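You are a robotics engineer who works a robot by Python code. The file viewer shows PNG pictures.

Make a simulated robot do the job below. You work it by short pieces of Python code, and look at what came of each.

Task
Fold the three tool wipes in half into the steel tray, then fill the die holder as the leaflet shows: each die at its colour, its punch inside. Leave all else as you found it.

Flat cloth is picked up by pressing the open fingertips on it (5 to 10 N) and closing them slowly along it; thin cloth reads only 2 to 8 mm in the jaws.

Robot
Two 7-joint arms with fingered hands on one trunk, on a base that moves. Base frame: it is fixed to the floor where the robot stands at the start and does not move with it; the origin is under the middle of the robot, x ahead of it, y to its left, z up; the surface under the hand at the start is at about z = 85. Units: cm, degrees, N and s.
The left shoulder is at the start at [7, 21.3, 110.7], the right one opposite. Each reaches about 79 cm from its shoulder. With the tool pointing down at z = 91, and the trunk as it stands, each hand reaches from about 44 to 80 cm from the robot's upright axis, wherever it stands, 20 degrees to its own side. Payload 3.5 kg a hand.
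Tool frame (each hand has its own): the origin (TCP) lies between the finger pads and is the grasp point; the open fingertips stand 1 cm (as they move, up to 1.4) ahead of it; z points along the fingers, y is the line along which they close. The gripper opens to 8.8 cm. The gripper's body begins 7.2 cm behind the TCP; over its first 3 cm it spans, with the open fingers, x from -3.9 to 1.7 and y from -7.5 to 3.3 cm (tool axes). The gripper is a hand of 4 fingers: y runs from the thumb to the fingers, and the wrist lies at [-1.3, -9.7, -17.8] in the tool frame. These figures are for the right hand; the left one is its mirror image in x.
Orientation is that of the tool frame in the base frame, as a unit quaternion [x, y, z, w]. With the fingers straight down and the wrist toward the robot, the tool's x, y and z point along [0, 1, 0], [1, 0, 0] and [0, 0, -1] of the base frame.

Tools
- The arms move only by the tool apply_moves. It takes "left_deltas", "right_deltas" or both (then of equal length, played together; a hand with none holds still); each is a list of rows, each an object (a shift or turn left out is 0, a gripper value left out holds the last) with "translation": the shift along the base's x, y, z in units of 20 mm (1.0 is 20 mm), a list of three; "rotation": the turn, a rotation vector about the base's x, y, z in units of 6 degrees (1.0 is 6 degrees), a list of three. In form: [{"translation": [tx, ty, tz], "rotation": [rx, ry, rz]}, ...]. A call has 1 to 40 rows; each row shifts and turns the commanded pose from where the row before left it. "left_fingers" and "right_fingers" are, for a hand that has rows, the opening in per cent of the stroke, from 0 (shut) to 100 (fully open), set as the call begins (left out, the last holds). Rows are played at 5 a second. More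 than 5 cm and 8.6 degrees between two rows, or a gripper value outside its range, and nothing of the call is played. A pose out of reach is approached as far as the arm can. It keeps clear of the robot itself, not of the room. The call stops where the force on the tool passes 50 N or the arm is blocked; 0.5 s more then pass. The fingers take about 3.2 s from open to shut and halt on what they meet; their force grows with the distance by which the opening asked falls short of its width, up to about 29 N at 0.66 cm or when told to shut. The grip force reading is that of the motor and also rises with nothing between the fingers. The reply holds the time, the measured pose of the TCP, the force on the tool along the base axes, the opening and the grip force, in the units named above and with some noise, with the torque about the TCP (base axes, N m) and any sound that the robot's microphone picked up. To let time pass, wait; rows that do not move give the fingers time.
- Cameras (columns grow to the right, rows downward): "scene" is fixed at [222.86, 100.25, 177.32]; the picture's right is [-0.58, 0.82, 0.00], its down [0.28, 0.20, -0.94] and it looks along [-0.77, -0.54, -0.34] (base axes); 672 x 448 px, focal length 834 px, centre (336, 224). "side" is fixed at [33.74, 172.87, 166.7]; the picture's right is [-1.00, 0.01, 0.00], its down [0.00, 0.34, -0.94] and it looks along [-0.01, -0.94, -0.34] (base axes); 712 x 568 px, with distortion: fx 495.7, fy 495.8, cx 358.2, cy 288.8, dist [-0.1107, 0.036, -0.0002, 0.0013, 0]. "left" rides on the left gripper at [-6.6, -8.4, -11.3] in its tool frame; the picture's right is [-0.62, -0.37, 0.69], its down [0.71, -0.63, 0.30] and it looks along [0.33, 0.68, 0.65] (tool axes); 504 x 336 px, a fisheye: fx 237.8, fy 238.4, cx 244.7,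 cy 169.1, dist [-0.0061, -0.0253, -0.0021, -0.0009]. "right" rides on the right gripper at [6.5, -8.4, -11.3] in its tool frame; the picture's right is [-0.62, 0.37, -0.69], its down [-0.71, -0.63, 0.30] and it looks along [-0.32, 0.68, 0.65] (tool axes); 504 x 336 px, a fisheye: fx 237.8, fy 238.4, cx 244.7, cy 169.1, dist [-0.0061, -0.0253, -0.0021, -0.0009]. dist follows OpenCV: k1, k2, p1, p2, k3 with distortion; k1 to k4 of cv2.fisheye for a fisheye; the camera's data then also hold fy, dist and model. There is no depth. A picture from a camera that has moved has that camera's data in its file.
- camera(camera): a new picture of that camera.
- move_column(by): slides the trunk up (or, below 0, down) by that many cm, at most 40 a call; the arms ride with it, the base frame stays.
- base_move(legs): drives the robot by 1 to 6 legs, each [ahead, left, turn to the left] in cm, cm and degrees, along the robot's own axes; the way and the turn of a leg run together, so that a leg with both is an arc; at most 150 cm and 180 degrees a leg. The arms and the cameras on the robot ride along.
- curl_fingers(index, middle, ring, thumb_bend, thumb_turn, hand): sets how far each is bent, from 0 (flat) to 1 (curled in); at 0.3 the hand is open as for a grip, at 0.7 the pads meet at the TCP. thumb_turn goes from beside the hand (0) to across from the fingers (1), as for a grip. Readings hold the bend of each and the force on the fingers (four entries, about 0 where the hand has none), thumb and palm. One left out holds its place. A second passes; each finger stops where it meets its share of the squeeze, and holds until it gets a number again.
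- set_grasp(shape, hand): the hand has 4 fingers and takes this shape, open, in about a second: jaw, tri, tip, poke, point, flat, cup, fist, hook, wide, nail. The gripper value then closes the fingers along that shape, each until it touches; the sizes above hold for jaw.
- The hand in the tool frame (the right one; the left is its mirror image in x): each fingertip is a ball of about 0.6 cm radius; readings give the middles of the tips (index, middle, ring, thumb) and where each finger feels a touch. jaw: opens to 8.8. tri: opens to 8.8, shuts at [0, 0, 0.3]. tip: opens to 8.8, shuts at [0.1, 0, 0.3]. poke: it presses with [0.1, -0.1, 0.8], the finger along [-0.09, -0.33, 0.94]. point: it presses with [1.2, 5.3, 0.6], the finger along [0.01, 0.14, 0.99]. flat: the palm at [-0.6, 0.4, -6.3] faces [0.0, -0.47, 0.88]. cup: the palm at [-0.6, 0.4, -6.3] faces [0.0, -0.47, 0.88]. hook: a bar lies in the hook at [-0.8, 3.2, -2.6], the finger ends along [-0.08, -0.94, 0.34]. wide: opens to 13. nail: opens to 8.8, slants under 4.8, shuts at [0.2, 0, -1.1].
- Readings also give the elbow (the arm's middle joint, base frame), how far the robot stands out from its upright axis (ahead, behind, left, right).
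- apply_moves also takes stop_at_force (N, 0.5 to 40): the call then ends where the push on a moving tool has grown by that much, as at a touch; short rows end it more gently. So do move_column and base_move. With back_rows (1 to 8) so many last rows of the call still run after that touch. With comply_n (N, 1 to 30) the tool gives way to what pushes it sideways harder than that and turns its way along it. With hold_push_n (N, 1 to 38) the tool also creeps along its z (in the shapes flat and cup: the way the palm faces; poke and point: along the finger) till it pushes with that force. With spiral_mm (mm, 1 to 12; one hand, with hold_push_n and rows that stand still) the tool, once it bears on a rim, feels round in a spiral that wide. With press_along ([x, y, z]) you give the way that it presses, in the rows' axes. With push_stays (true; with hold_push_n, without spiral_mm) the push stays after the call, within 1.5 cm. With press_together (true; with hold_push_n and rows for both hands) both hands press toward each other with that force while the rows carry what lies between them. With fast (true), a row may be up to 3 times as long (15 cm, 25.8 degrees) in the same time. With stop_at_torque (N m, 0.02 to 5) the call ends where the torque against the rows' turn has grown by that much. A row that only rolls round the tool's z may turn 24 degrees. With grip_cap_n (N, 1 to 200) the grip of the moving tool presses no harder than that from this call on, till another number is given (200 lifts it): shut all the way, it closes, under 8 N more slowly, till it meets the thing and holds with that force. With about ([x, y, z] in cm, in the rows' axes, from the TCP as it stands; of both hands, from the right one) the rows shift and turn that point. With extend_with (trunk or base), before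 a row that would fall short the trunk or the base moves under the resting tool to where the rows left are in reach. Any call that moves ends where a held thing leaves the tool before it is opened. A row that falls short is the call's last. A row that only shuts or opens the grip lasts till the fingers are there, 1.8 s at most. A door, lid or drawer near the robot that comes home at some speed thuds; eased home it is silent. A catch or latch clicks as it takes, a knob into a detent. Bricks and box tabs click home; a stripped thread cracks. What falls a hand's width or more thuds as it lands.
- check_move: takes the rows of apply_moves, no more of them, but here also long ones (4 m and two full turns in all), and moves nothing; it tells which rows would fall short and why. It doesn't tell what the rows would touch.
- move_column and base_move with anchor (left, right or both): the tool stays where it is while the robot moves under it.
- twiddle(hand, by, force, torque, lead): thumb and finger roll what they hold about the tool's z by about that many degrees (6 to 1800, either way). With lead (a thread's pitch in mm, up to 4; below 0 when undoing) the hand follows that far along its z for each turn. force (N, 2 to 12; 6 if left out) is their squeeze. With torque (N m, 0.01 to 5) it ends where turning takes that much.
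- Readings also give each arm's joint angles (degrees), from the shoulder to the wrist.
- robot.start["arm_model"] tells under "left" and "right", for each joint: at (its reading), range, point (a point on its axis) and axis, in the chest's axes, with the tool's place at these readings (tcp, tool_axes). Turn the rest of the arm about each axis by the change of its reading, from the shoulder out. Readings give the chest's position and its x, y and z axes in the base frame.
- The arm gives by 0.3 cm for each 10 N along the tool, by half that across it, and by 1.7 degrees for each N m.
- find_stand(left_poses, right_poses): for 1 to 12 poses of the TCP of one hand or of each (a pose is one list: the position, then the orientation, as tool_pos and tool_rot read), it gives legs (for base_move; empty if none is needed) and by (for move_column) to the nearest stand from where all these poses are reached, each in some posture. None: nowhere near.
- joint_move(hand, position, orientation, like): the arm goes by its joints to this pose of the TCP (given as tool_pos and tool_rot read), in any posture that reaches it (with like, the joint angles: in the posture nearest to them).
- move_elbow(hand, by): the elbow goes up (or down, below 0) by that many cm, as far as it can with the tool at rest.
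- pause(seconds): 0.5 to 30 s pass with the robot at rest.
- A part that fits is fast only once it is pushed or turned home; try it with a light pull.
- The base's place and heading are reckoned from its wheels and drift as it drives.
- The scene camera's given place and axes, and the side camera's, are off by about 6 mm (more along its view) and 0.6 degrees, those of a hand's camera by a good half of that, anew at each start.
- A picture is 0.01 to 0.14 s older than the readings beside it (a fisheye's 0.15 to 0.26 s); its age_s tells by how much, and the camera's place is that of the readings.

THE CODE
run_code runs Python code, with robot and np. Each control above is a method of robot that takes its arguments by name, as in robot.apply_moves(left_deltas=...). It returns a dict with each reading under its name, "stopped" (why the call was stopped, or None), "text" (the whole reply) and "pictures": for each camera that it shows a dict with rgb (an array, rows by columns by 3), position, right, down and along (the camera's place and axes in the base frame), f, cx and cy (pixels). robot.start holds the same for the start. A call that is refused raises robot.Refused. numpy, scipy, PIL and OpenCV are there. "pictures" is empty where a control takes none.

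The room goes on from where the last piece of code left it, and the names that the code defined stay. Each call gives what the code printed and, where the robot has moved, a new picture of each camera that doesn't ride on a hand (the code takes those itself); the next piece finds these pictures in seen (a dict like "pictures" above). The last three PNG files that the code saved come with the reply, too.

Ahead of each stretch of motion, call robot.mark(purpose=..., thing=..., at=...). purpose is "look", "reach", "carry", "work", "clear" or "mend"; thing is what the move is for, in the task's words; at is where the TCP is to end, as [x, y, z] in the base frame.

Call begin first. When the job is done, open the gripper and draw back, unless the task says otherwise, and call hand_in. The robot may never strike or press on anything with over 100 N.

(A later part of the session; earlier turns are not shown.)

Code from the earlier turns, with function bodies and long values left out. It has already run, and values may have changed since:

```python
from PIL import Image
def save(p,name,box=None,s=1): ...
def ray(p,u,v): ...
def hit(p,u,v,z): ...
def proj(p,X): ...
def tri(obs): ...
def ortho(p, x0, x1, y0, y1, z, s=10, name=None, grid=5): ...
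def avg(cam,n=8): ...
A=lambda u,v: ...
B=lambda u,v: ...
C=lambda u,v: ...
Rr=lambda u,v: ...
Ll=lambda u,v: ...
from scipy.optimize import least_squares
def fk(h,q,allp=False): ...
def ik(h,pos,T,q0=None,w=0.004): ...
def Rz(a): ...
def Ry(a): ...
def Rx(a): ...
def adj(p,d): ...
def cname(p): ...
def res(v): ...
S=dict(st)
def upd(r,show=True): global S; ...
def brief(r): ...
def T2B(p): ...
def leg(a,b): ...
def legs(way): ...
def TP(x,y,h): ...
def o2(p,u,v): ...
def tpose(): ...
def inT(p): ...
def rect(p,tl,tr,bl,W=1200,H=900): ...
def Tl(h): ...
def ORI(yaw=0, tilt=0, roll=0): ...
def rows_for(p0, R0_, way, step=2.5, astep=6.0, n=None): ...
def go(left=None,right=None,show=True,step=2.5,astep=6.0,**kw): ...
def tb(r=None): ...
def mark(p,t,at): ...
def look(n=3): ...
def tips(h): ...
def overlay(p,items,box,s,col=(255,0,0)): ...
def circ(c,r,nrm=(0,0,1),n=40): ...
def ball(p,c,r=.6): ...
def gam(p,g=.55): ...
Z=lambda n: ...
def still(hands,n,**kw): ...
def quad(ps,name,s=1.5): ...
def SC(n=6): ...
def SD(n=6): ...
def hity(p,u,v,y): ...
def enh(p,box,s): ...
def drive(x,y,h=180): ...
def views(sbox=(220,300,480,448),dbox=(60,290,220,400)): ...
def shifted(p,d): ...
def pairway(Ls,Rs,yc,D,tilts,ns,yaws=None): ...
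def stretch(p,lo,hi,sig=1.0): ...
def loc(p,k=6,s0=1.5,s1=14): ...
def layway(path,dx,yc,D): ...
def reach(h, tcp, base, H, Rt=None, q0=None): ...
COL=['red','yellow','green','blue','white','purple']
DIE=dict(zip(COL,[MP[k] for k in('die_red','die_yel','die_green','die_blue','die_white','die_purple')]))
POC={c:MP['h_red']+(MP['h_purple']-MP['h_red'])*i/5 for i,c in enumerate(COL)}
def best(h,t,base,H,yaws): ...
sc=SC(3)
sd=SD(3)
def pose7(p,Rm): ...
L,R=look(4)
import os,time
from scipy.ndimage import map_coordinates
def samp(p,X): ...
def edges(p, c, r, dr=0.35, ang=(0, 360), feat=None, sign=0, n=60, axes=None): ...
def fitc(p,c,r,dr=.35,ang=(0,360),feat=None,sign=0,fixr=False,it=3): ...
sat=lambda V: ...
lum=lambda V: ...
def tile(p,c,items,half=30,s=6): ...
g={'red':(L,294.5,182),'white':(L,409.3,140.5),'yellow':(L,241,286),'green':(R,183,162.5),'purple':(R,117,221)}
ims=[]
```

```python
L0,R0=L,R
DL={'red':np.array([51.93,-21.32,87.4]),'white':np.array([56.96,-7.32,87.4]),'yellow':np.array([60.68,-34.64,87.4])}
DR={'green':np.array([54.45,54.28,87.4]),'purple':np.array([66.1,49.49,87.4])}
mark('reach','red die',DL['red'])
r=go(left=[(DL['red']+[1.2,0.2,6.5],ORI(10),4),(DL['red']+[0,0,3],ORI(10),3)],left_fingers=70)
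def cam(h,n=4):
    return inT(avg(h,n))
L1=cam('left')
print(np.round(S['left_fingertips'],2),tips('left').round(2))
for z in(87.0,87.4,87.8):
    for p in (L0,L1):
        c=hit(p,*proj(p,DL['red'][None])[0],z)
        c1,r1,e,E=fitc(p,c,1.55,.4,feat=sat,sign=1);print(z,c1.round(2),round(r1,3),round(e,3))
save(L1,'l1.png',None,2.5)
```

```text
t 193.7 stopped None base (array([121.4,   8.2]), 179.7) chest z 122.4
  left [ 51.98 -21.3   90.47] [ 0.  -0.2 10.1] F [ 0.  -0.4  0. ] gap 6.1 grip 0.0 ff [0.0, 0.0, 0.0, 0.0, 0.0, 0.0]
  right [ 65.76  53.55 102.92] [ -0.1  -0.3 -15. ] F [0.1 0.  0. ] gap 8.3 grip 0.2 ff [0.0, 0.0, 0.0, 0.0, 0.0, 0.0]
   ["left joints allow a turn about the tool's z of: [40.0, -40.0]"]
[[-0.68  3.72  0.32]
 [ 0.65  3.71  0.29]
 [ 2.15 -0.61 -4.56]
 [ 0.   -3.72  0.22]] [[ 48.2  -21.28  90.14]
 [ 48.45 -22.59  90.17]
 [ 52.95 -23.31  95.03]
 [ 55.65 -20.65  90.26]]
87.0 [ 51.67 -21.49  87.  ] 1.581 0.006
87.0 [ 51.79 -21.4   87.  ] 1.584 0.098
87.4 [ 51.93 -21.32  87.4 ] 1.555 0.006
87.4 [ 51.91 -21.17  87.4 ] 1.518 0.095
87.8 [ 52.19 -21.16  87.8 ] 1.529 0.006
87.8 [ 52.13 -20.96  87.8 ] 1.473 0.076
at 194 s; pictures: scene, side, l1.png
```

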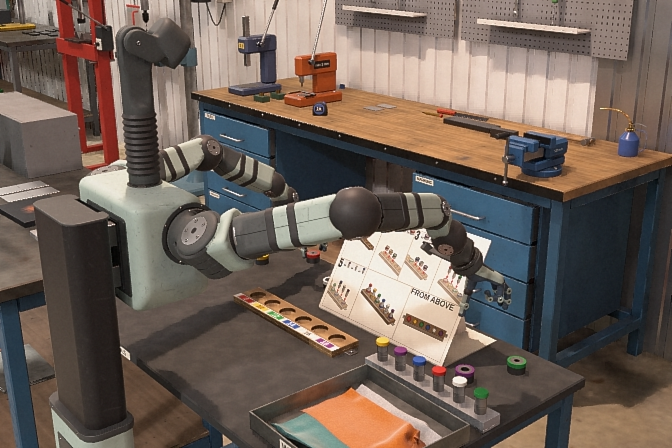

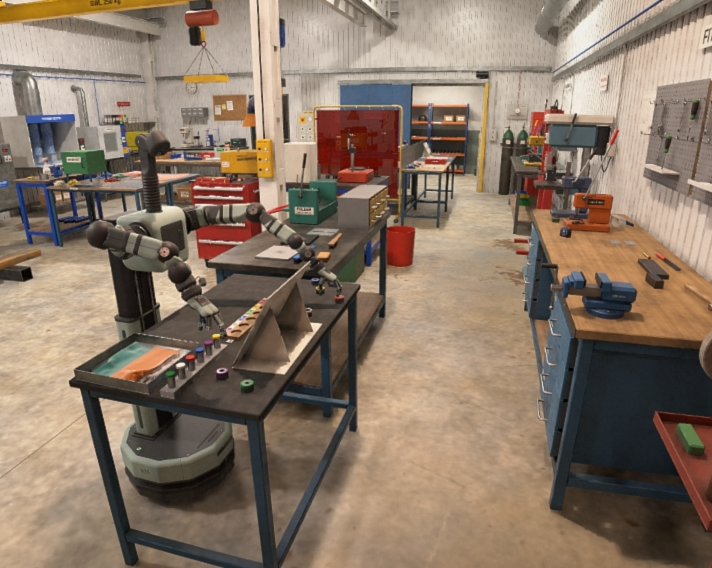

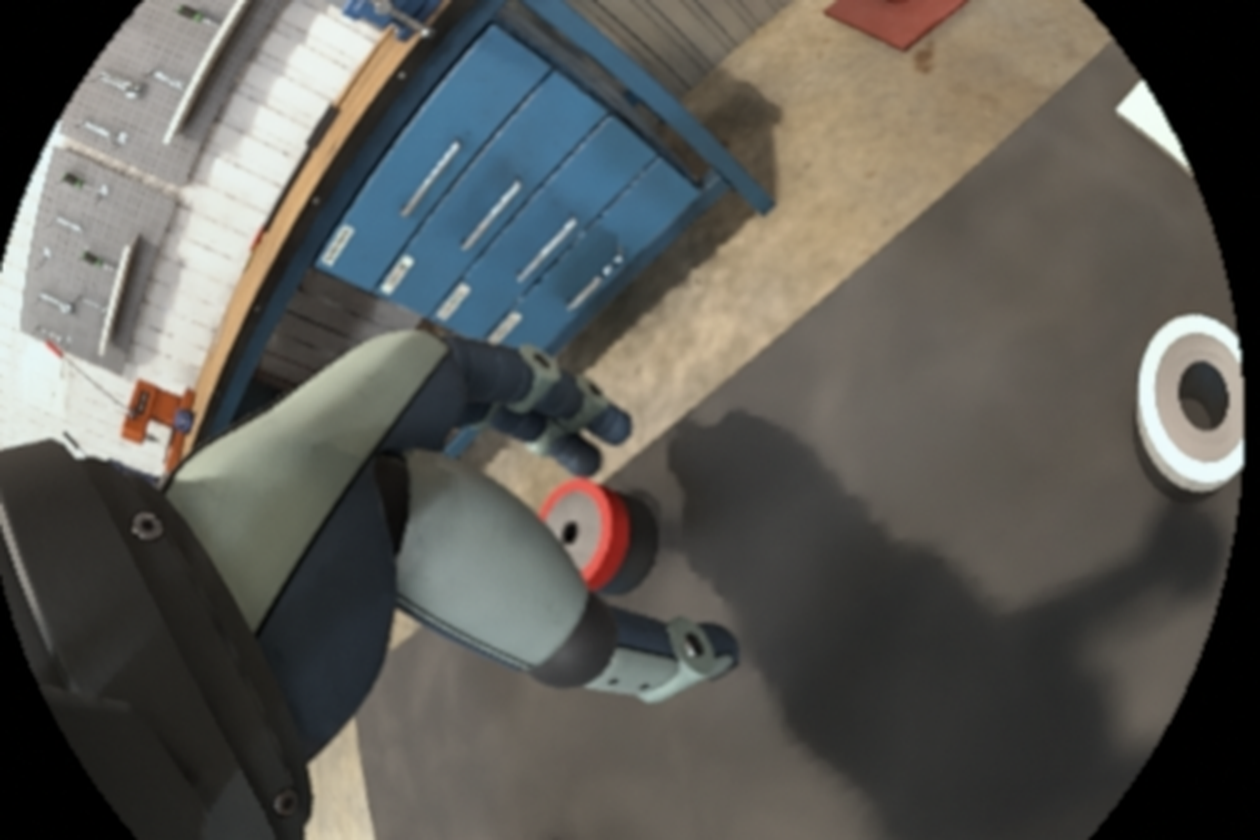

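```python
for z in(87.0,87.4,87.8):
    c=hit(L1,227.7,212.5,z)
    c1,r1,e,E=fitc(L1,c,1.55,.3,ang=(40,220),feat=sat,sign=1);print(z,c.round(2),c1.round(2),round(r1,3),round(e,3))
c=np.array([51.93,-21.32,87.4])
im=tile(L1,c,[circ(c,1.555),circ(c,2.1),circ(c-[0,0,2.6],2.05),circ(c-[0,0,.9],2.1)],45,9)
im2=tile(L1,c,[],45,9)
Image.fromarray(np.hstack([im,im2])).save('d1.png')
```

```text
87.0 [ 47.94 -26.79  87.  ] [ 47.98 -26.84  87.  ] 1.697 0.008
87.4 [ 48.24 -26.43  87.4 ] [ 48.28 -26.48  87.4 ] 1.651 0.008
87.8 [ 48.54 -26.07  87.8 ] [ 48.58 -26.11  87.8 ] 1.605 0.007
at 194 s; pictures: d1.png
```

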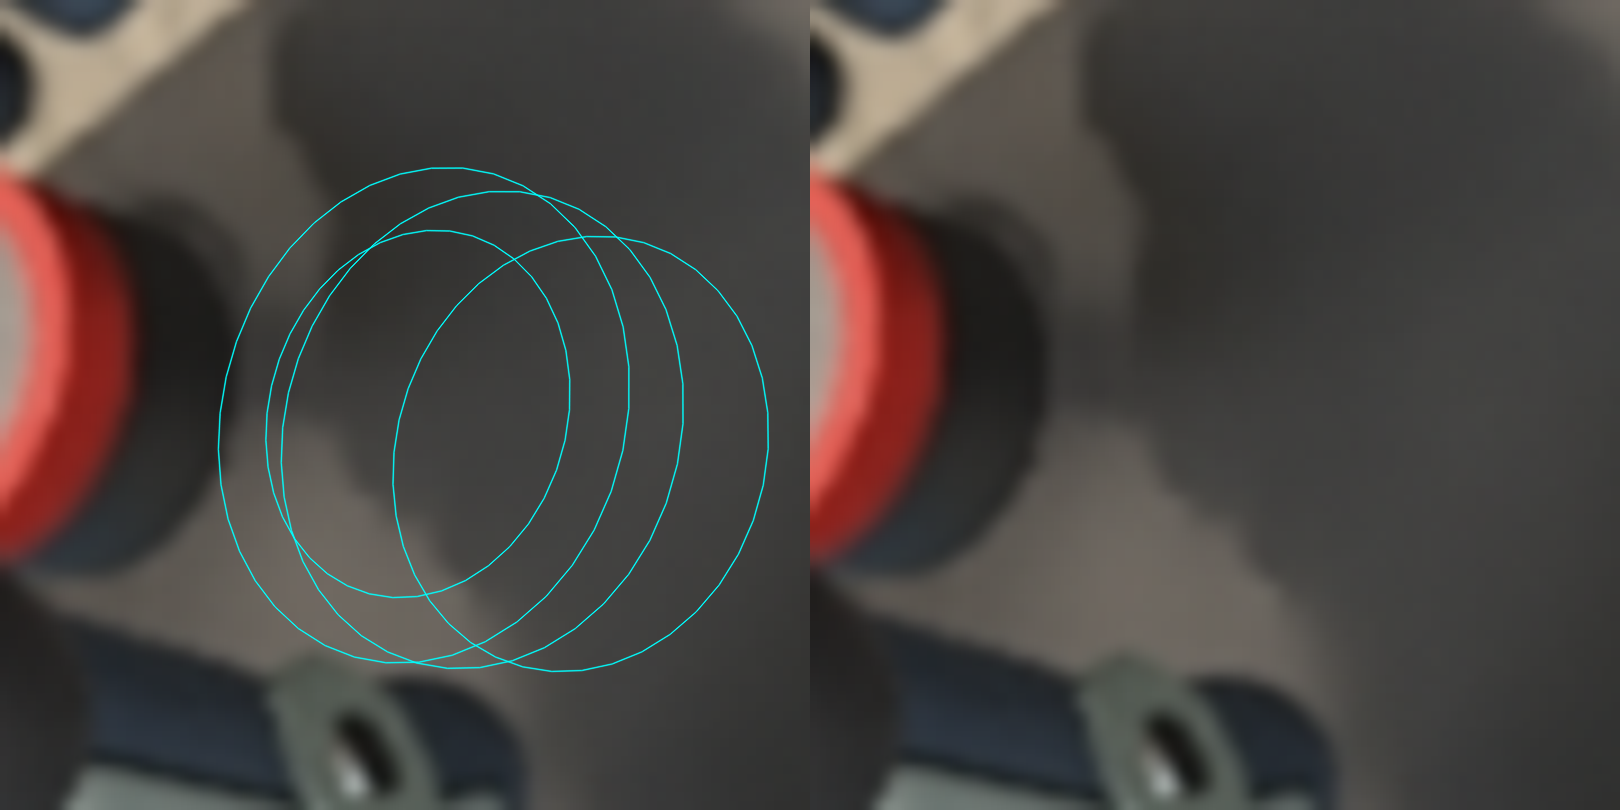

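```python
sc2=SC(4);sd2=SD(4)
def crop(p,box,s):return np.array(Image.fromarray(p['rgb']).crop(box).resize(((box[2]-box[0])*s,(box[3]-box[1])*s),Image.BICUBIC))
Image.fromarray(np.vstack([np.hstack([crop(p,(200,220,380,360),4) for p in(sc,sc2)]),np.hstack([crop(p,(190,250,370,400),4) for p in(sd,sd2)])])).save('cmp.png')
c=hit(L1,1197/2.5,400/2.5,87.4);print('white',fitc(L1,c,1.55,.4,feat=lum,sign=1)[:3])
R1=cam('right')
for k in DR:print(k,fitc(R1,DR[k],1.55,.4,feat=sat,sign=1)[:3])
L1b=cam('left')
print('red again',fitc(L1b,[48.28,-26.48,87.4],1.6,.3,ang=(40,220),feat=sat,sign=1)[:3])
print(r['text'])
```

```text
white (array([57.17491403, -7.34589715, 87.4       ]), np.float64(1.5848889342570247), np.float64(0.007758016967574388))
green (array([54.58456597, 54.4082829 , 87.4       ]), np.float64(1.5418386192850115), np.float64(0.012409338572013096))
purple (array([66.2562456 , 49.58998661, 87.4       ]), np.float64(1.607590001655598), np.float64(0.004691772035372632))
red again (array([ 48.28210554, -26.48198483,  87.4       ]), np.float64(1.653813798320788), np.float64(0.006421772347043886))
time: 193.7
left_tool_pos: [44.7, -34.03, 90.47]
left_tool_rot: [-0.676, 0.737, -0.001, 0.001]
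left_wrist_force: [-0.1, -0.4, 0.0]
left_torque: [0.05, -0.02, -0.03]
left_finger_gap: 6.1
left_finger_force: 0.0
left_shape: tri
left_bend: [0.42, 0.42, 0.95, 0.43, 0.99]
left_finger forces: [0.0, 0.0, 0.0, 0.0, 0.0, 0.0]
left_fingertips: [[-0.68, 3.72, 0.32], [0.65, 3.71, 0.29], [2.15, -0.61, -4.56], [0.0, -3.72, 0.22]]
left_joint angles: [100.5, 18.5, 24.6, 53.6, 19.9, -7.4, -22.4]
left_elbow: [77.7, -42.89, 124.99]
right_tool_pos: [77.38, 34.7, 102.92]
right_tool_rot: [-0.5, 0.866, -0.003, 0.001]
right_wrist_force: [0.1, 0.0, 0.0]
right_torque: [0.0, 0.02, 0.01]
right_finger_gap: 8.3
right_finger_force: 0.2
right_shape: tri
right_bend: [0.3, 0.3, 0.95, 0.34, 0.97]
right_finger forces: [0.0, 0.0, 0.0, 0.0, 0.0, 0.0]
right_fingertips: [[0.84, 4.91, 0.16], [-0.71, 5.03, 0.37], [-2.11, -0.68, -4.61], [0.06, -4.97, 0.11]]
right_joint angles: [133.9, 59.6, 32.5, 88.1, 43.5, 2.2, -49.3]
right_elbow: [112.09, 26.0, 131.89]
left joints allow a turn about the tool's z of: [40.0, -40.0]
trunk travel left (down, up): [-78.7, 5.3]
robot x, y, heading: [119.36, -23.53, 164.7]
stands out: [75.0, 26.0, 36.0, 53.0]
chest position: [119.2, -23.56, 122.4]
chest axes: [[-0.9645, 0.264, -0.0037], [-0.264, -0.9645, 0.0009], [-0.0034, 0.0018, 1.0]]
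at 194 s; pictures: cmp.png
```

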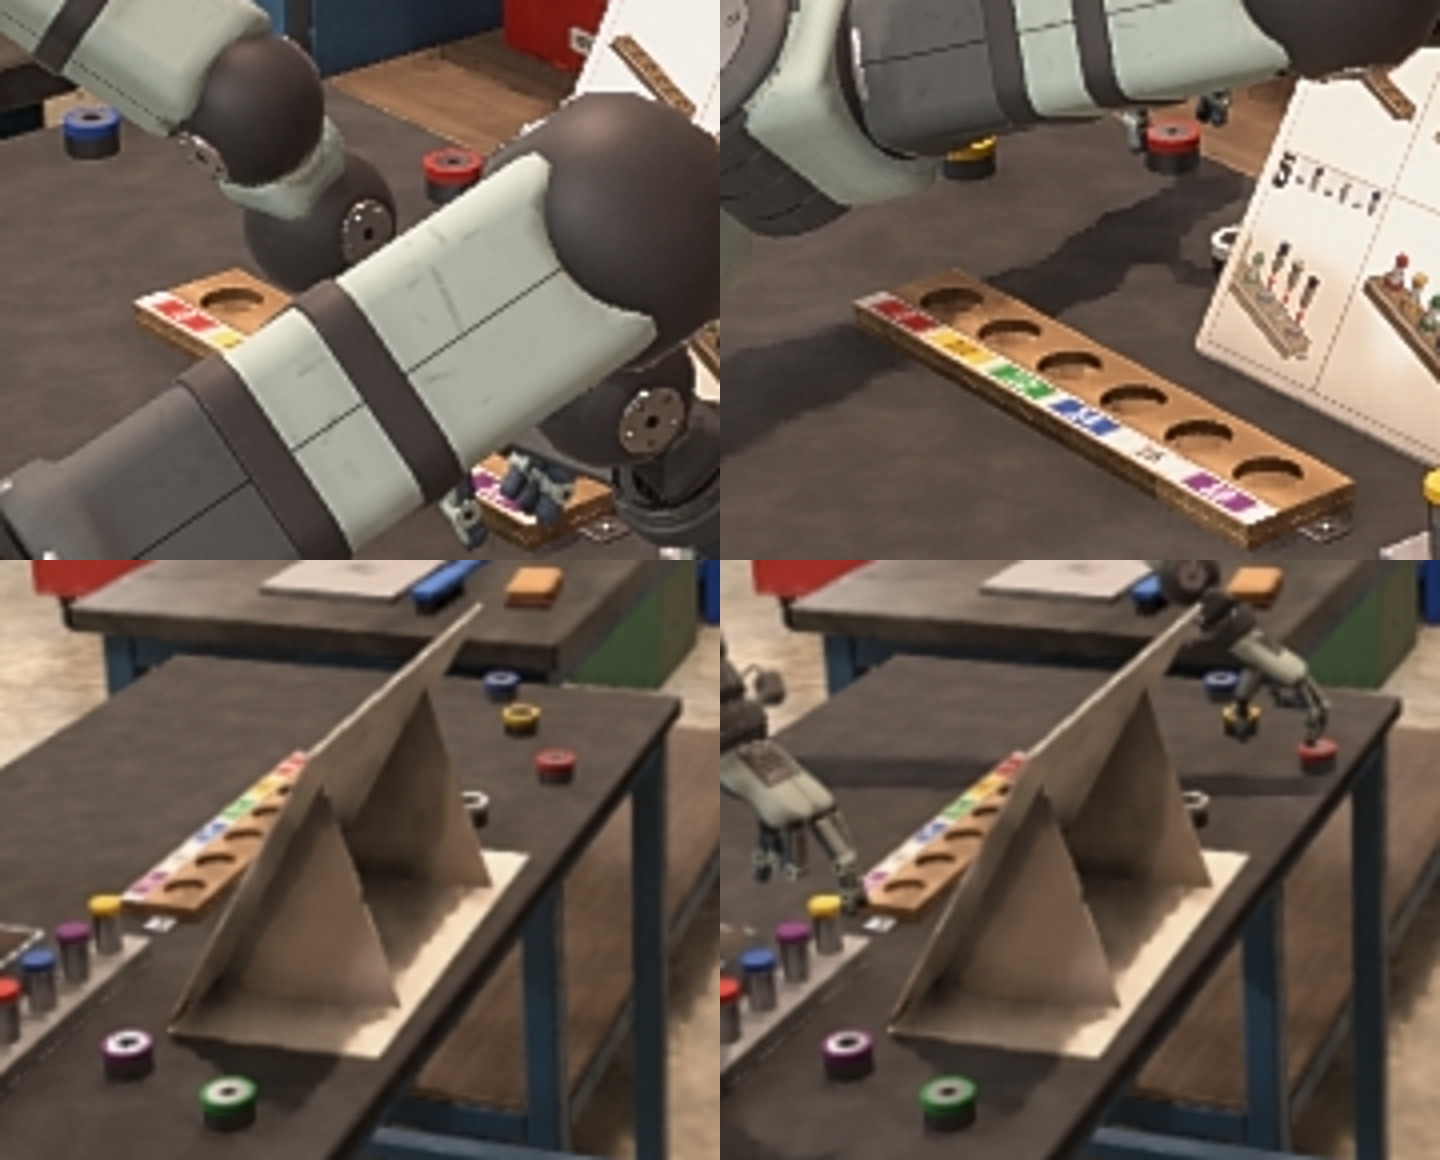

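```python
def fitfar(p,u,v,z=87.4):
    return hit(p,u,v,z)
print('scene/side',tri([(sc2,312.6,252.6),(sd2,339.1,297.2)]))
print('before',tri([(sc,312.9,259.7),(sd,328.4,299.8)]))
im=[tile(sc2,[48.7,-24,87.4],[circ([48.7,-24,87.4],2.1)],15,12),tile(sd2,[48.7,-24,87.4],[circ([48.7,-24,87.4],2.1)],15,12)]
for z in (87.4,87.7):
    c=fitc(L1b,hit(L1b,227.7,212.5,z),1.6,.3,ang=(40,220),feat=sat,sign=1)[0]
    im.append(tile(L1b,c,[circ(c,1.6),circ(c,2.1),circ(c-[0,0,2.6],2.05)],45,4))
Image.fromarray(np.hstack(im)).save('d1.png')
for y in (10,20):
    rows=rows_for(*Tl('left'),[([48.5,-26.2,90.5],ORI(y),2),([48.5,-26.2,87.0],ORI(y),2)])
    print(robot.check_move(left_deltas=rows)['text'])
    print(reach('left',[48.5,-26.2,87.0],(121.4,8.2,179.7),122.4,ORI(y)))
```

```text
scene/side (array([ 48.64510468, -23.16604381,  86.98868253]), [0.2, 0.2])
before (array([ 52.21305325, -18.57189194,  87.12448445]), [0.19, 0.19])
left hand would fall short: row 3, 4 (row 3: the arm is stretched; short by 1.7 cm and 0.0 degrees; the last pose is in reach with the trunk moved by -5.0 cm; with extend_with the robot looks for a place from which the rows are in reach)
left fingertips at the last pose, as now bent (base frame): [[36.4, -36.8, 86.7], [36.3, -38.2, 86.7], [40.5, -40.0, 91.6], [43.7, -38.2, 86.7]]
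(array([ 7.79387254e+01,  1.30835596e+01,  5.54043658e+00,  1.13535353e+01,
        5.16200337e-02, -2.94487882e+01, -4.53985426e+00]), np.float64(0.84), 9)
left hand would fall short: row 3, 4 (row 3: the arm is stretched; short by 1.0 cm and 0.0 degrees; the last pose is in reach with the trunk moved by -5.0 cm; with extend_with the robot looks for a place from which the rows are in reach)
left fingertips at the last pose, as now bent (base frame): [[36.3, -37.5, 86.7], [36.4, -38.9, 86.7], [40.8, -39.9, 91.6], [43.7, -37.5, 86.7]]
(array([ 7.79894943e+01,  1.02704370e+01, -6.66069823e+00,  1.13723771e+01,
        5.85686165e-02, -3.01250627e+01,  1.44453070e+01]), np.float64(0.73), 9)
at 194 s; pictures: scene, side, d1.png
```

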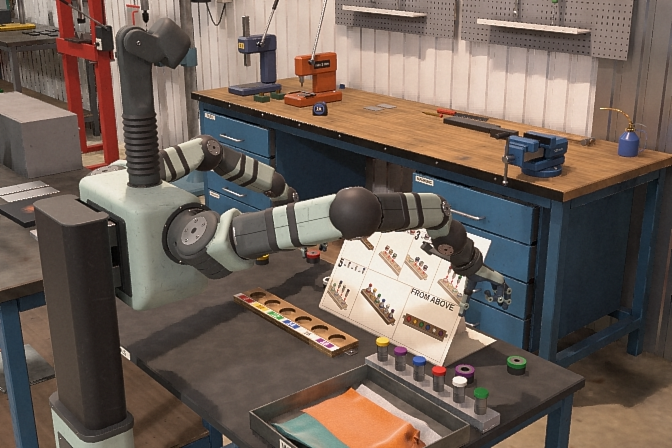

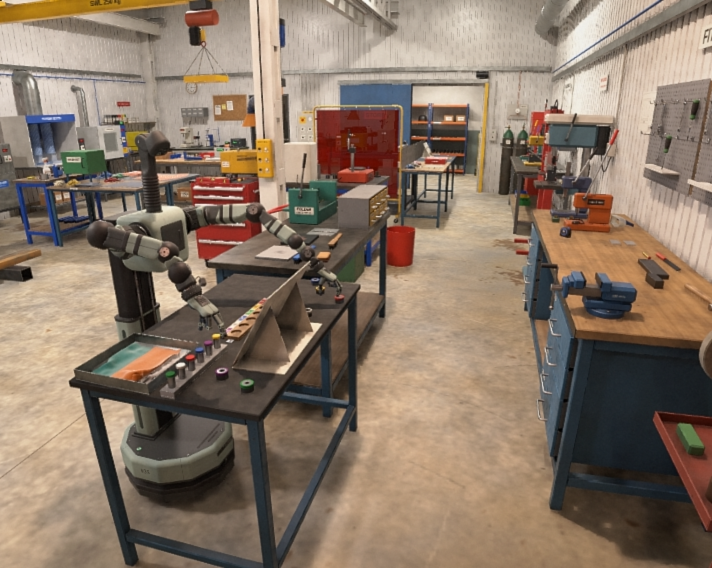

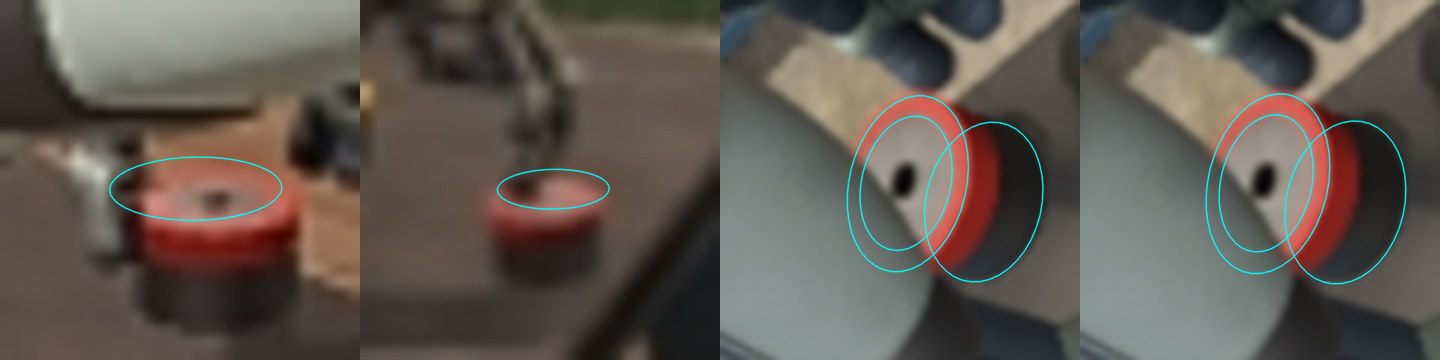

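```python
DL['red']=np.array([48.5,-26.2,87.7])
mark('reach','red die',DL['red'])
r=robot.move_column(by=-6.5,anchor='left');upd(r,False);tb(r)
r=go(left=[(DL['red']+[0,0,2.2],ORI(15),3)])
L2=cam('left')
for z in(87.2,87.5,87.8):
    for p,ang in ((L1b,(40,220)),(L2,(0,360))):
        c=hit(p,*proj(p,DL['red'][None])[0],z)
        c1,r1,e,E=fitc(p,c,1.58,.4,ang=ang,feat=sat,sign=1);print(z,c1.round(2),round(r1,3),round(e,3))
save(L2,'l1.png',(150,90,400,290),4)
```

```text
t 195.3 stopped None base (array([121.4,   8.2]), 179.7) chest z 115.84
  left [ 51.94 -21.36  90.54] [ 0.1 -0.1 10.1] F [ 0.1 -0.3  0. ] gap 6.1 grip 0.1 ff [0.0, 0.0, 0.0, 0.1, 0.0, 0.0]
  right [65.77 53.47 96.42] [ -0.1  -0.3 -15. ] F [-0.1 -0.3  0.1] gap 8.3 grip 0.1 ff [0.1, 0.0, 0.1, 0.0, 0.0, 0.0]
t 197.0 stopped None base (array([121.4,   8.2]), 179.7) chest z 115.86
  left [ 48.53 -26.22  89.87] [-0.   0.2 14.8] F [ 0.1 -0.2  0. ] gap 6.1 grip 0.0 ff [0.0, 0.1, 0.0, 0.1, 0.0, 0.0]
  right [65.77 53.48 96.46] [ -0.1  -0.3 -15. ] F [ 0.1 -0.3 -0.2] gap 8.3 grip 0.1 ff [0.1, 0.0, 0.1, 0.0, 0.0, 0.0]
   ["left joints allow a turn about the tool's z of: [20.0, -20.0]"]
87.2 [ 48.13 -26.66  87.2 ] 1.677 0.006
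87.2 [ 48.51 -26.49  87.2 ] 1.689 0.011
87.5 [ 48.36 -26.39  87.5 ] 1.642 0.006
87.5 [ 48.65 -26.3   87.5 ] 1.652 0.011
87.8 [ 48.58 -26.12  87.8 ] 1.608 0.006
87.8 [ 48.79 -26.11  87.8 ] 1.616 0.011
at 197 s; pictures: scene, side, l1.png
```

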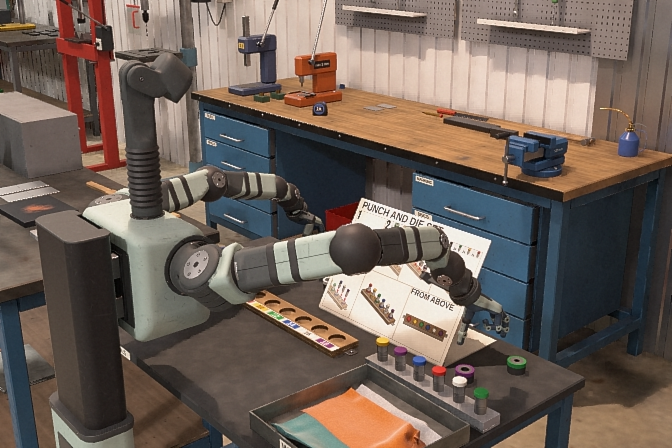

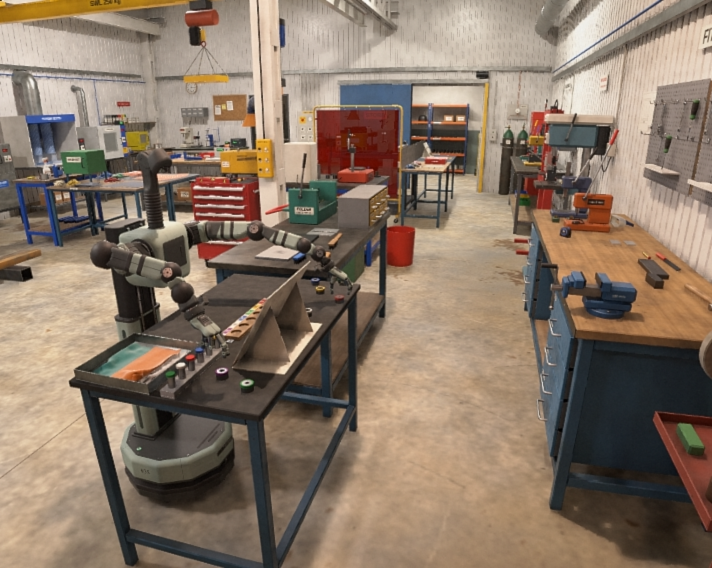

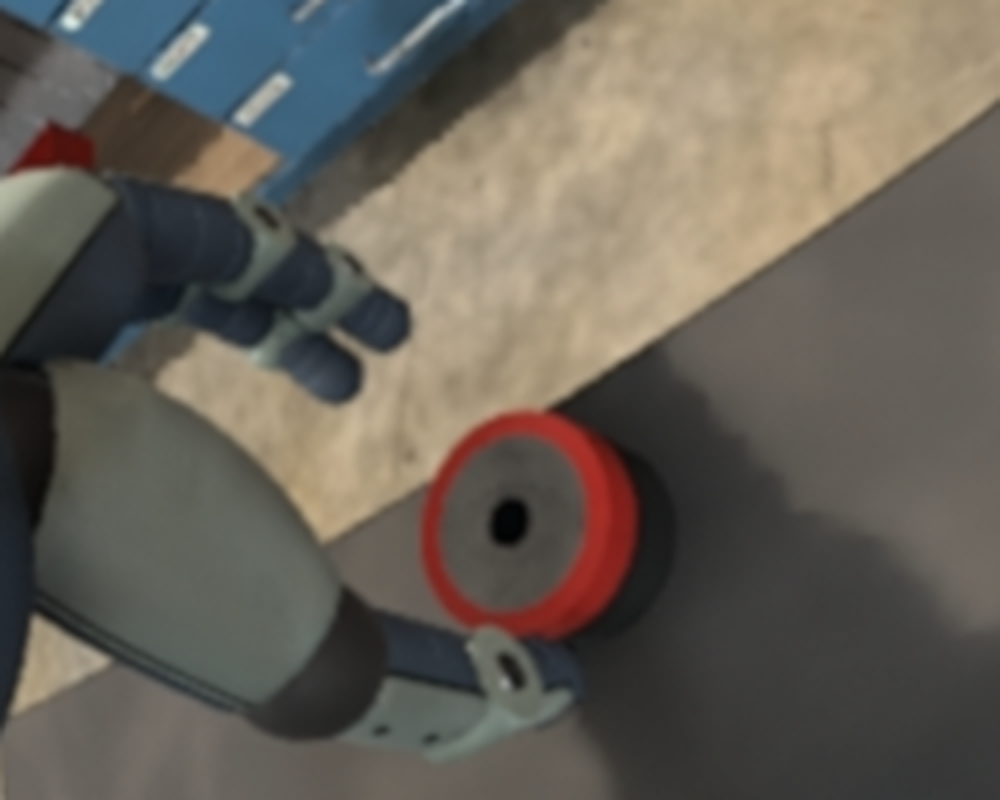

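```python
DL['red']=np.array([48.79,-26.11,87.8])
r=go(left=[(DL['red']+[0,0,-.4],ORI(15),3)],stop_at_force=6)
if not r['stopped']:
    r=still(['left'],2,left_fingers=0,grip_cap_n=20)
print(np.round(S['left_fingertips'],2),[l for l in r['text'].split('\n') if 'touch' in l])
L3=cam('left')
save(L3,'l1.png',(150,90,400,290),4)
```

```text
t 198.6 stopped None base (array([121.4,   8.2]), 179.7) chest z 115.86
  left [ 48.87 -26.12  87.27] [-0.   0.2 14.8] F [-0.  -0.3  0. ] gap 6.1 grip 0.1 ff [0.0, 0.0, 0.1, 0.0, 0.0, 0.0]
  right [65.76 53.49 96.44] [ -0.1  -0.3 -15. ] F [ 0.1 -0.2 -0.3] gap 8.3 grip 0.0 ff [0.1, 0.0, 0.1, 0.0, 0.1, 0.0]
   ["left joints allow a turn about the tool's z of: [20.0, -20.0]"]
t 201.6 stopped None base (array([121.4,   8.2]), 179.7) chest z 115.81
  left [ 48.86 -26.05  87.26] [ 0.   0.  14.8] F [ 0.  -0.5 -0.1] gap 3.02 grip 14.6 ff [7.3, 6.3, 0.1, 0.0, 13.0, 0.0]
  right [65.73 53.47 96.43] [ -0.1  -0.3 -15. ] F [-0.1 -0.1 -0.2] gap 8.3 grip 0.1 ff [0.1, 0.0, 0.0, 0.1, 0.0, 0.1]
   ['left_mean force: [-0.14, -0.43, -0.02]', 'left_touch: [[-0.65, 1.68, 0.25], [0.7, 1.56, 0.21], -, [-0.04, -2.09, 0.17]]', 'right_mean force: [-0.13, -0.17, -0.23]', "left joints allow a turn about the tool's z of: [20.0, -20.0]"]
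[[-0.71  2.12  0.28]
 [ 0.71  1.86  0.29]
 [ 2.   -0.43 -5.37]
 [-0.01 -2.52  0.2 ]] ['left_touch: [[-0.65, 1.68, 0.25], [0.7, 1.56, 0.21], -, [-0.04, -2.09, 0.17]]']
at 202 s; pictures: scene, side, l1.png
```

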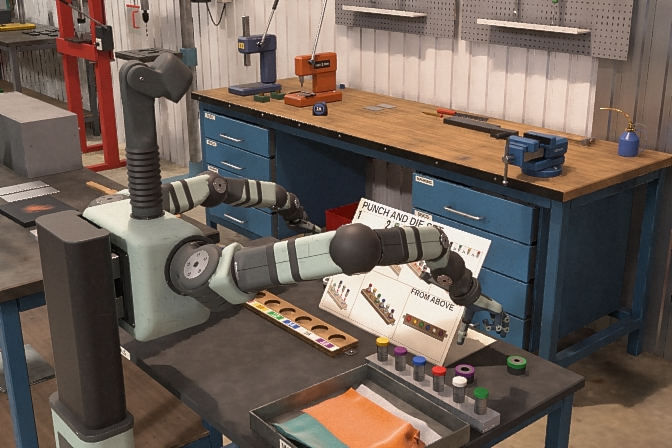

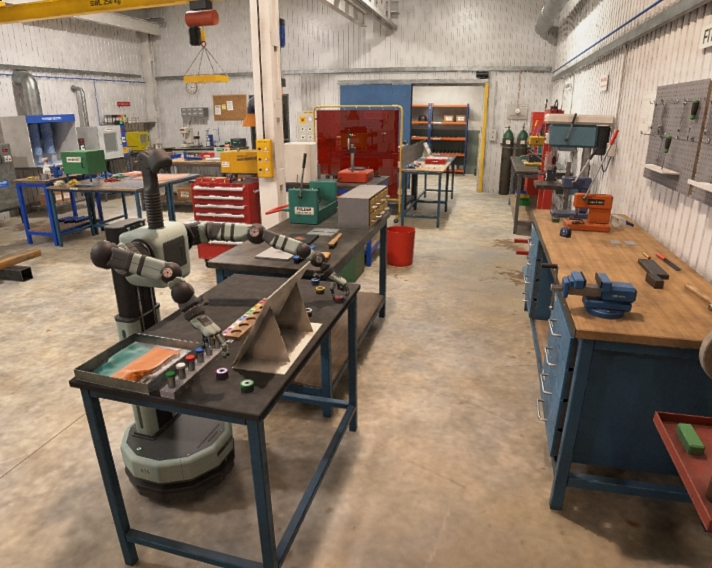

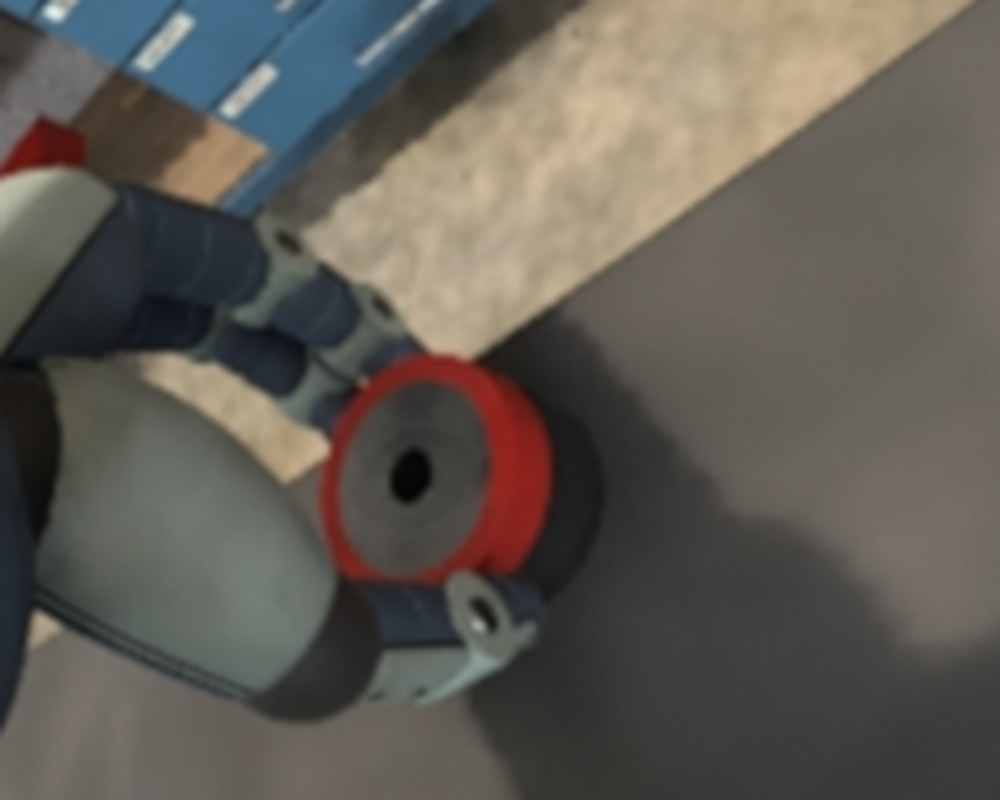

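```python
def intool(p,h):
    t,Rm=Tl(h);q=dict(p);q['position']=Rm.T@(p['position']-t)
    for k in('right','down','along'):q[k]=Rm.T@p[k]
    return q
t,Rm=Tl('left')
for z in(87.4,87.6,87.8,88.0,88.2):
    c=hit(L3,150+410/4-.4,90+476/4-.4,z)
    c1,r1,e,E=fitc(L3,c,1.58,.3,feat=sat,sign=1)
    c2,r2,e2,E=fitc(L3,c1,r1*1.28,.25,ang=(170,290),feat=sat,sign=-1)
    c3,r3,e3,E=fitc(L3,c1,.35,.2,feat=lum,sign=1)
    print(z,c1.round(2),round(r1,3),round(e,3),'tool',(Rm.T@(c1-t)).round(2),'outer',c2.round(2),round(r2,2),'hole',c3.round(2),round(r3,3))
print(intool(L3,'left')['position'])
c1,r1,e,E=fitc(L3,hit(L3,150+410/4-.4,90+476/4-.4,87.8),1.58,.3,feat=sat,sign=1)
ims=[tile(L3,c1,[circ(c1,r1),circ(c1,2.05),circ(c1-[0,0,1],2.05),circ(c1-[0,0,2.6],2.0)]+[ball(L3,q) for q in tips('left')[[0,1,3]]],55,8)]
ims.append(tile(gam(L3,.6) if isinstance(gam(L3,.6),dict) else L3,c1,[],55,8))
Image.fromarray(np.hstack(ims)).save('d1.png')
```

```text
87.4 [ 48.53 -26.15  87.4 ] 1.669 0.012 tool [ 0.02  0.34 -0.14] outer [ 48.47 -26.23  87.4 ] 2.07 hole [ 48.53 -26.13  87.4 ] 0.445
87.6 [ 48.65 -26.    87.6 ] 1.639 0.012 tool [-0.1   0.18 -0.34] outer [ 48.6  -26.07  87.6 ] 2.03 hole [ 48.65 -25.98  87.6 ] 0.437
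87.8 [ 48.77 -25.85  87.8 ] 1.61 0.012 tool [-0.22  0.03 -0.54] outer [ 48.72 -25.92  87.8 ] 2.0 hole [ 48.77 -25.83  87.8 ] 0.429
88.0 [ 48.9  -25.69  88.  ] 1.58 0.012 tool [-0.34 -0.13 -0.74] outer [ 48.84 -25.76  88.  ] 1.96 hole [ 48.9  -25.67  88.  ] 0.421
88.2 [ 49.02 -25.54  88.2 ] 1.55 0.011 tool [-0.46 -0.29 -0.94] outer [ 48.96 -25.6   88.2 ] 1.92 hole [ 49.02 -25.52  88.2 ] 0.413
[ -6.57387756  -8.43143723 -11.33      ]
at 202 s; pictures: d1.png
```

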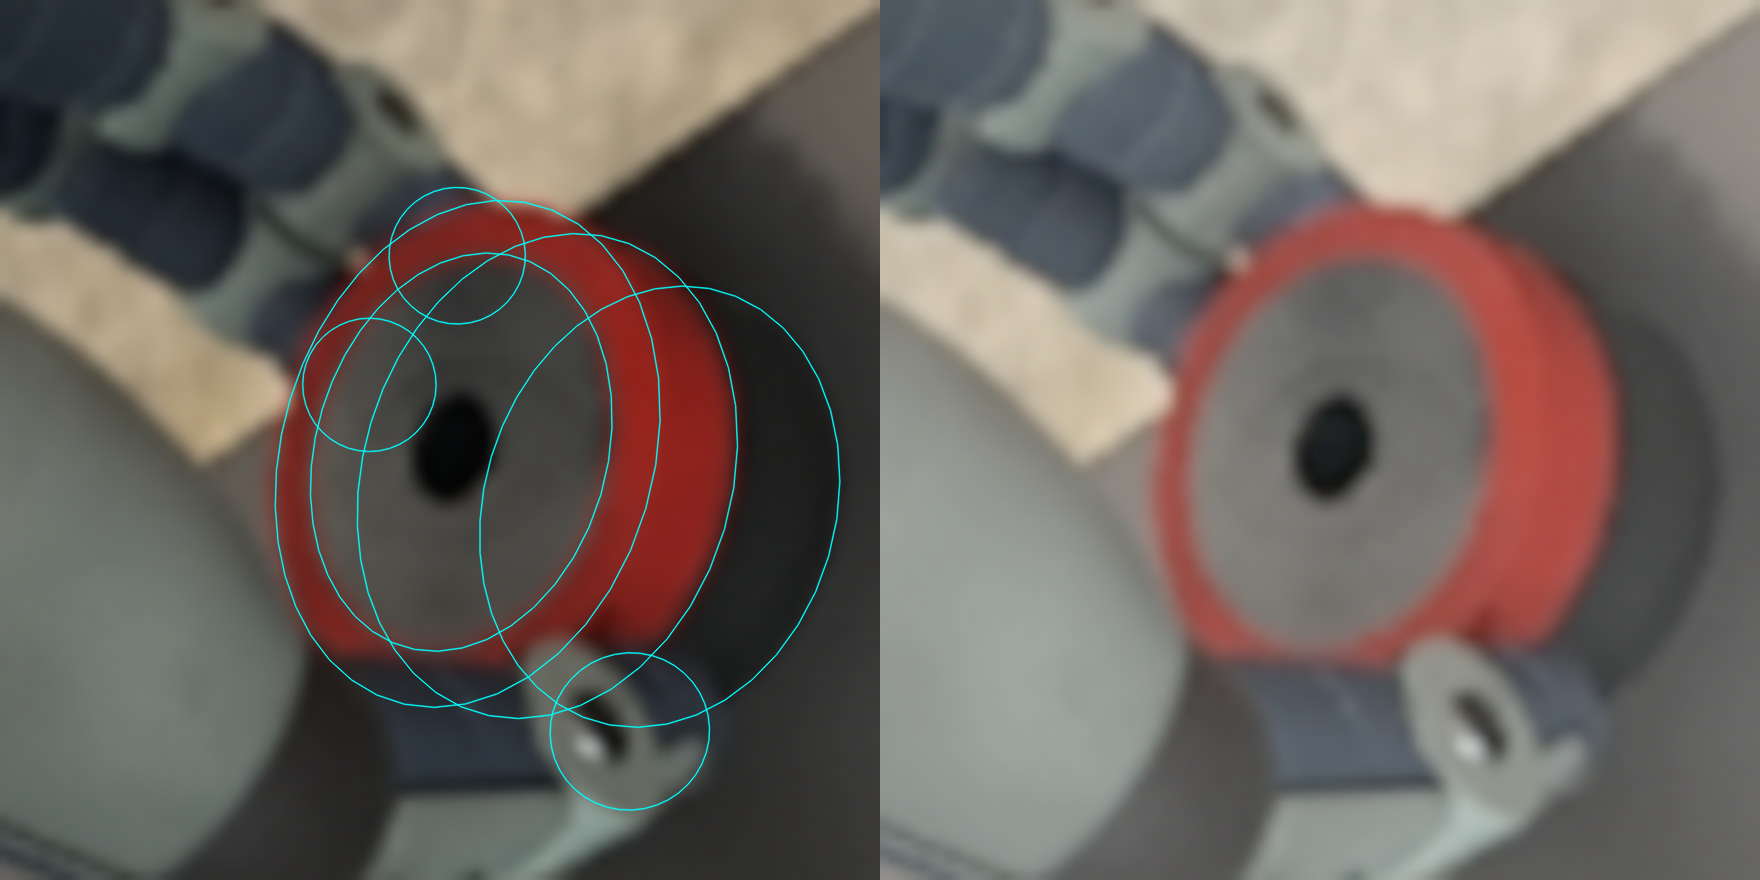

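```python
PL={k:POC[k]+[.35,-1.35,0] for k in COL}
for k in PL:PL[k][2]=86.9
mark('carry','red die',PL['red']+[0,0,1.2])
p0=Tl('left')[0]
r=go(left=[(p0+[0.3,0.1,2.5],ORI(15),2),(p0+[5,2,6],ORI(13),2),(PL['red']+[-1.5,-.6,7],ORI(0),7)])
L4=cam('left')
save(L4,'l1.png',None,3)
```

```text
t 205.0 stopped None base (array([121.4,   8.2]), 179.7) chest z 115.89
  left [ 75.3  -14.06  93.91] [-0.   0.2  0.5] F [ 0.  -0.4 -2.4] gap 2.78 grip 19.4 ff [9.2, 8.8, 0.0, 0.1, 17.3, 0.1]
  right [65.74 53.48 96.44] [ -0.1  -0.3 -15. ] F [-0.   0.1 -0.2] gap 8.3 grip 0.1 ff [0.0, 0.1, 0.0, 0.1, 0.1, 0.0]
   ['left_touch: [[-0.66, 1.76, 0.31], [0.56, 1.63, 0.31], -, [0.03, -2.0, 0.21]]', "left joints allow a turn about the tool's z of: [200.0, -230.0]"]
at 205 s; pictures: scene, side, l1.png
```

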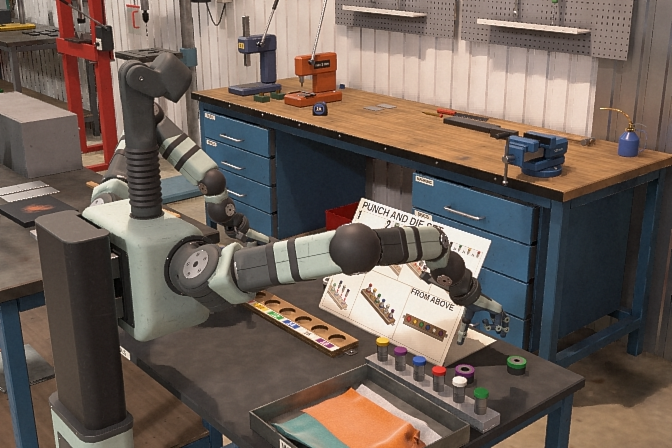

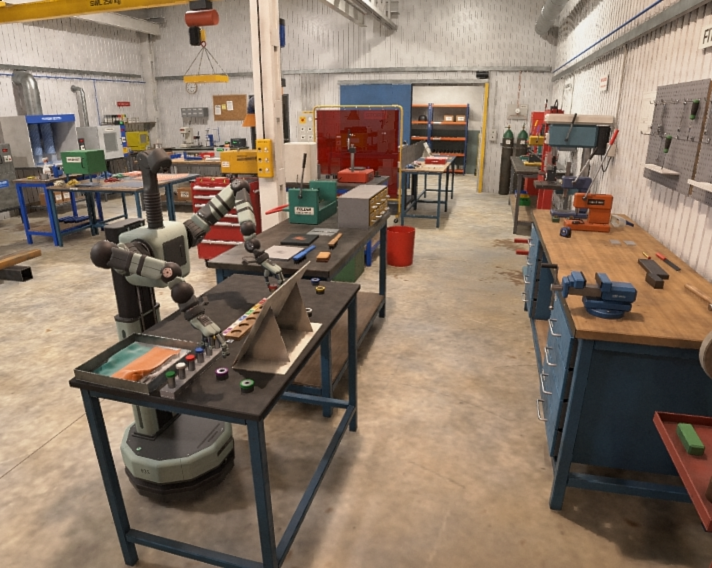

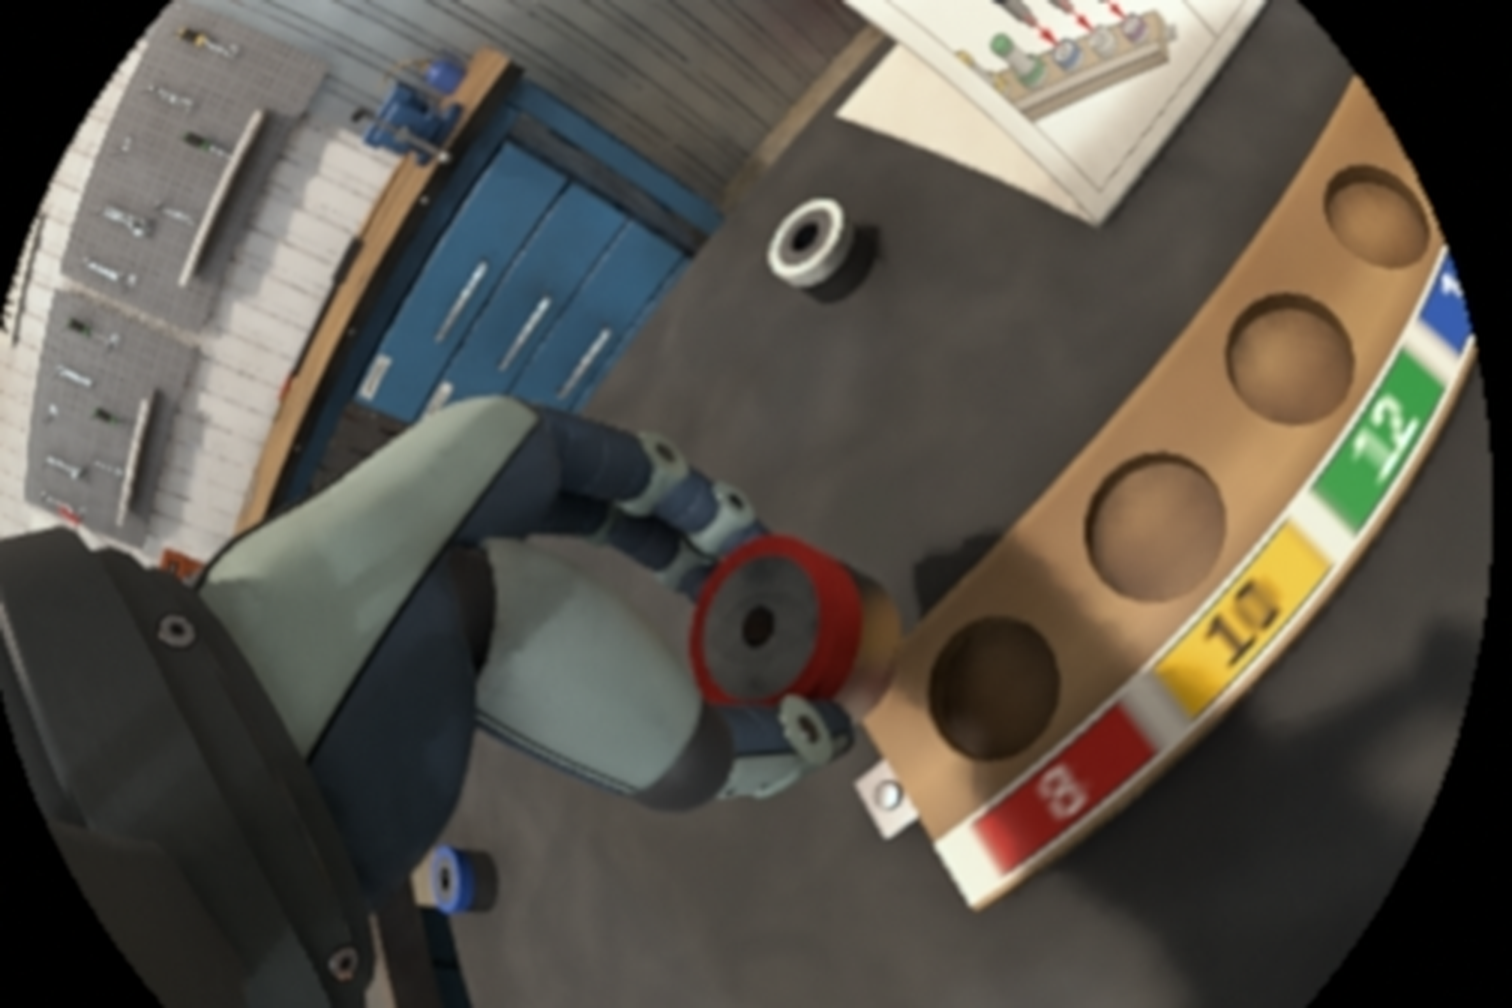

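```python
pp={'red':(995,688),'yellow':(1155,527),'green':(1290,358),'blue':(1377,217)}
for z in (86.5,86.8,87.1):
    cs=[]
    for k,(u,v) in pp.items():
        c1,r1,e,E=fitc(L4,hit(L4,u/3-.33,v/3-.33,z),2.15,.35,feat=lambda V:np.log(lum(V)+10),sign=1);cs.append(c1);print(z,k,c1.round(2),round(r1,3),round(e,3))
    print('  pitch',np.linalg.norm(np.diff(cs,axis=0),axis=1).round(2))
def held(p,h,feat=sat,guess=(-.22,0,-.55),r=1.6,ang=(0,360),show=None):
    # fit the steel face of a held die in tool axes (free tilt)
    q=intool(p,h);c=np.array(guess,float)
    c=fitc(q,c,r,.35,ang=ang,feat=feat,sign=1)[0]
    E=edges(q,c,r,.25,ang,feat,1);uv=proj(q,E)
    rays=E-q['position']
    def res(v,tilt=True):
        n=np.array([v[3],v[4],1.]) if tilt else np.array([0,0,1.]);n=n/np.linalg.norm(n)
        s_=((v[:3]-q['position'])@n)/(rays@n);X=q['position']+rays*s_[:,None]
        return np.linalg.norm(X-v[:3],axis=1)-r
    f=least_squares(res,np.r_[c,0,0],loss='cauchy',f_scale=.03)
    f0=least_squares(lambda v:res(np.r_[v,0,0]),c,loss='cauchy',f_scale=.03)
    print('held',f.x[:3].round(2),'tilt',np.degrees(f.x[3:]).round(1),'res',np.median(abs(f.fun)).round(3),'| level',f0.x.round(2),np.median(abs(f0.fun)).round(3))
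    return f.x,f0.x,q
x3=None
x4,x40,q4=held(L4,'left')
c=x40
Image.fromarray(np.hstack([tile(q4,c,[circ(c,1.6),circ(c,2.0),circ(c+[0,0,1],2.0),circ(c+[0,0,2.6],2.0)],55,8),tile(L4,cs[1],[],55,8)])).save('d1.png')
```

```text
86.5 red [ 76.71 -12.71  86.5 ] 2.054 0.01
86.5 yellow [76.66 -6.32 86.5 ] 2.073 0.009
86.5 green [7.657e+01 6.000e-02 8.650e+01] 2.064 0.008
86.5 blue [76.48  6.42 86.5 ] 2.049 0.014
  pitch [6.4  6.38 6.36]
86.8 red [ 76.82 -12.63  86.8 ] 2.021 0.01
86.8 yellow [76.77 -6.33 86.8 ] 2.039 0.008
86.8 green [ 7.668e+01 -6.000e-02  8.680e+01] 2.031 0.008
86.8 blue [76.6  6.2 86.8] 2.016 0.014
  pitch [6.29 6.27 6.26]
87.1 red [ 76.93 -12.54  87.1 ] 1.988 0.009
87.1 yellow [76.89 -6.35 87.1 ] 2.006 0.008
87.1 green [76.8  -0.18 87.1 ] 1.998 0.008
87.1 blue [76.71  5.98 87.1 ] 1.983 0.014
  pitch [6.19 6.17 6.16]
held [-0.12  0.21 -0.35] tilt [4. 1.] res 0.01 | level [-0.31 -0.1  -0.71] 0.023
at 205 s; pictures: d1.png
```

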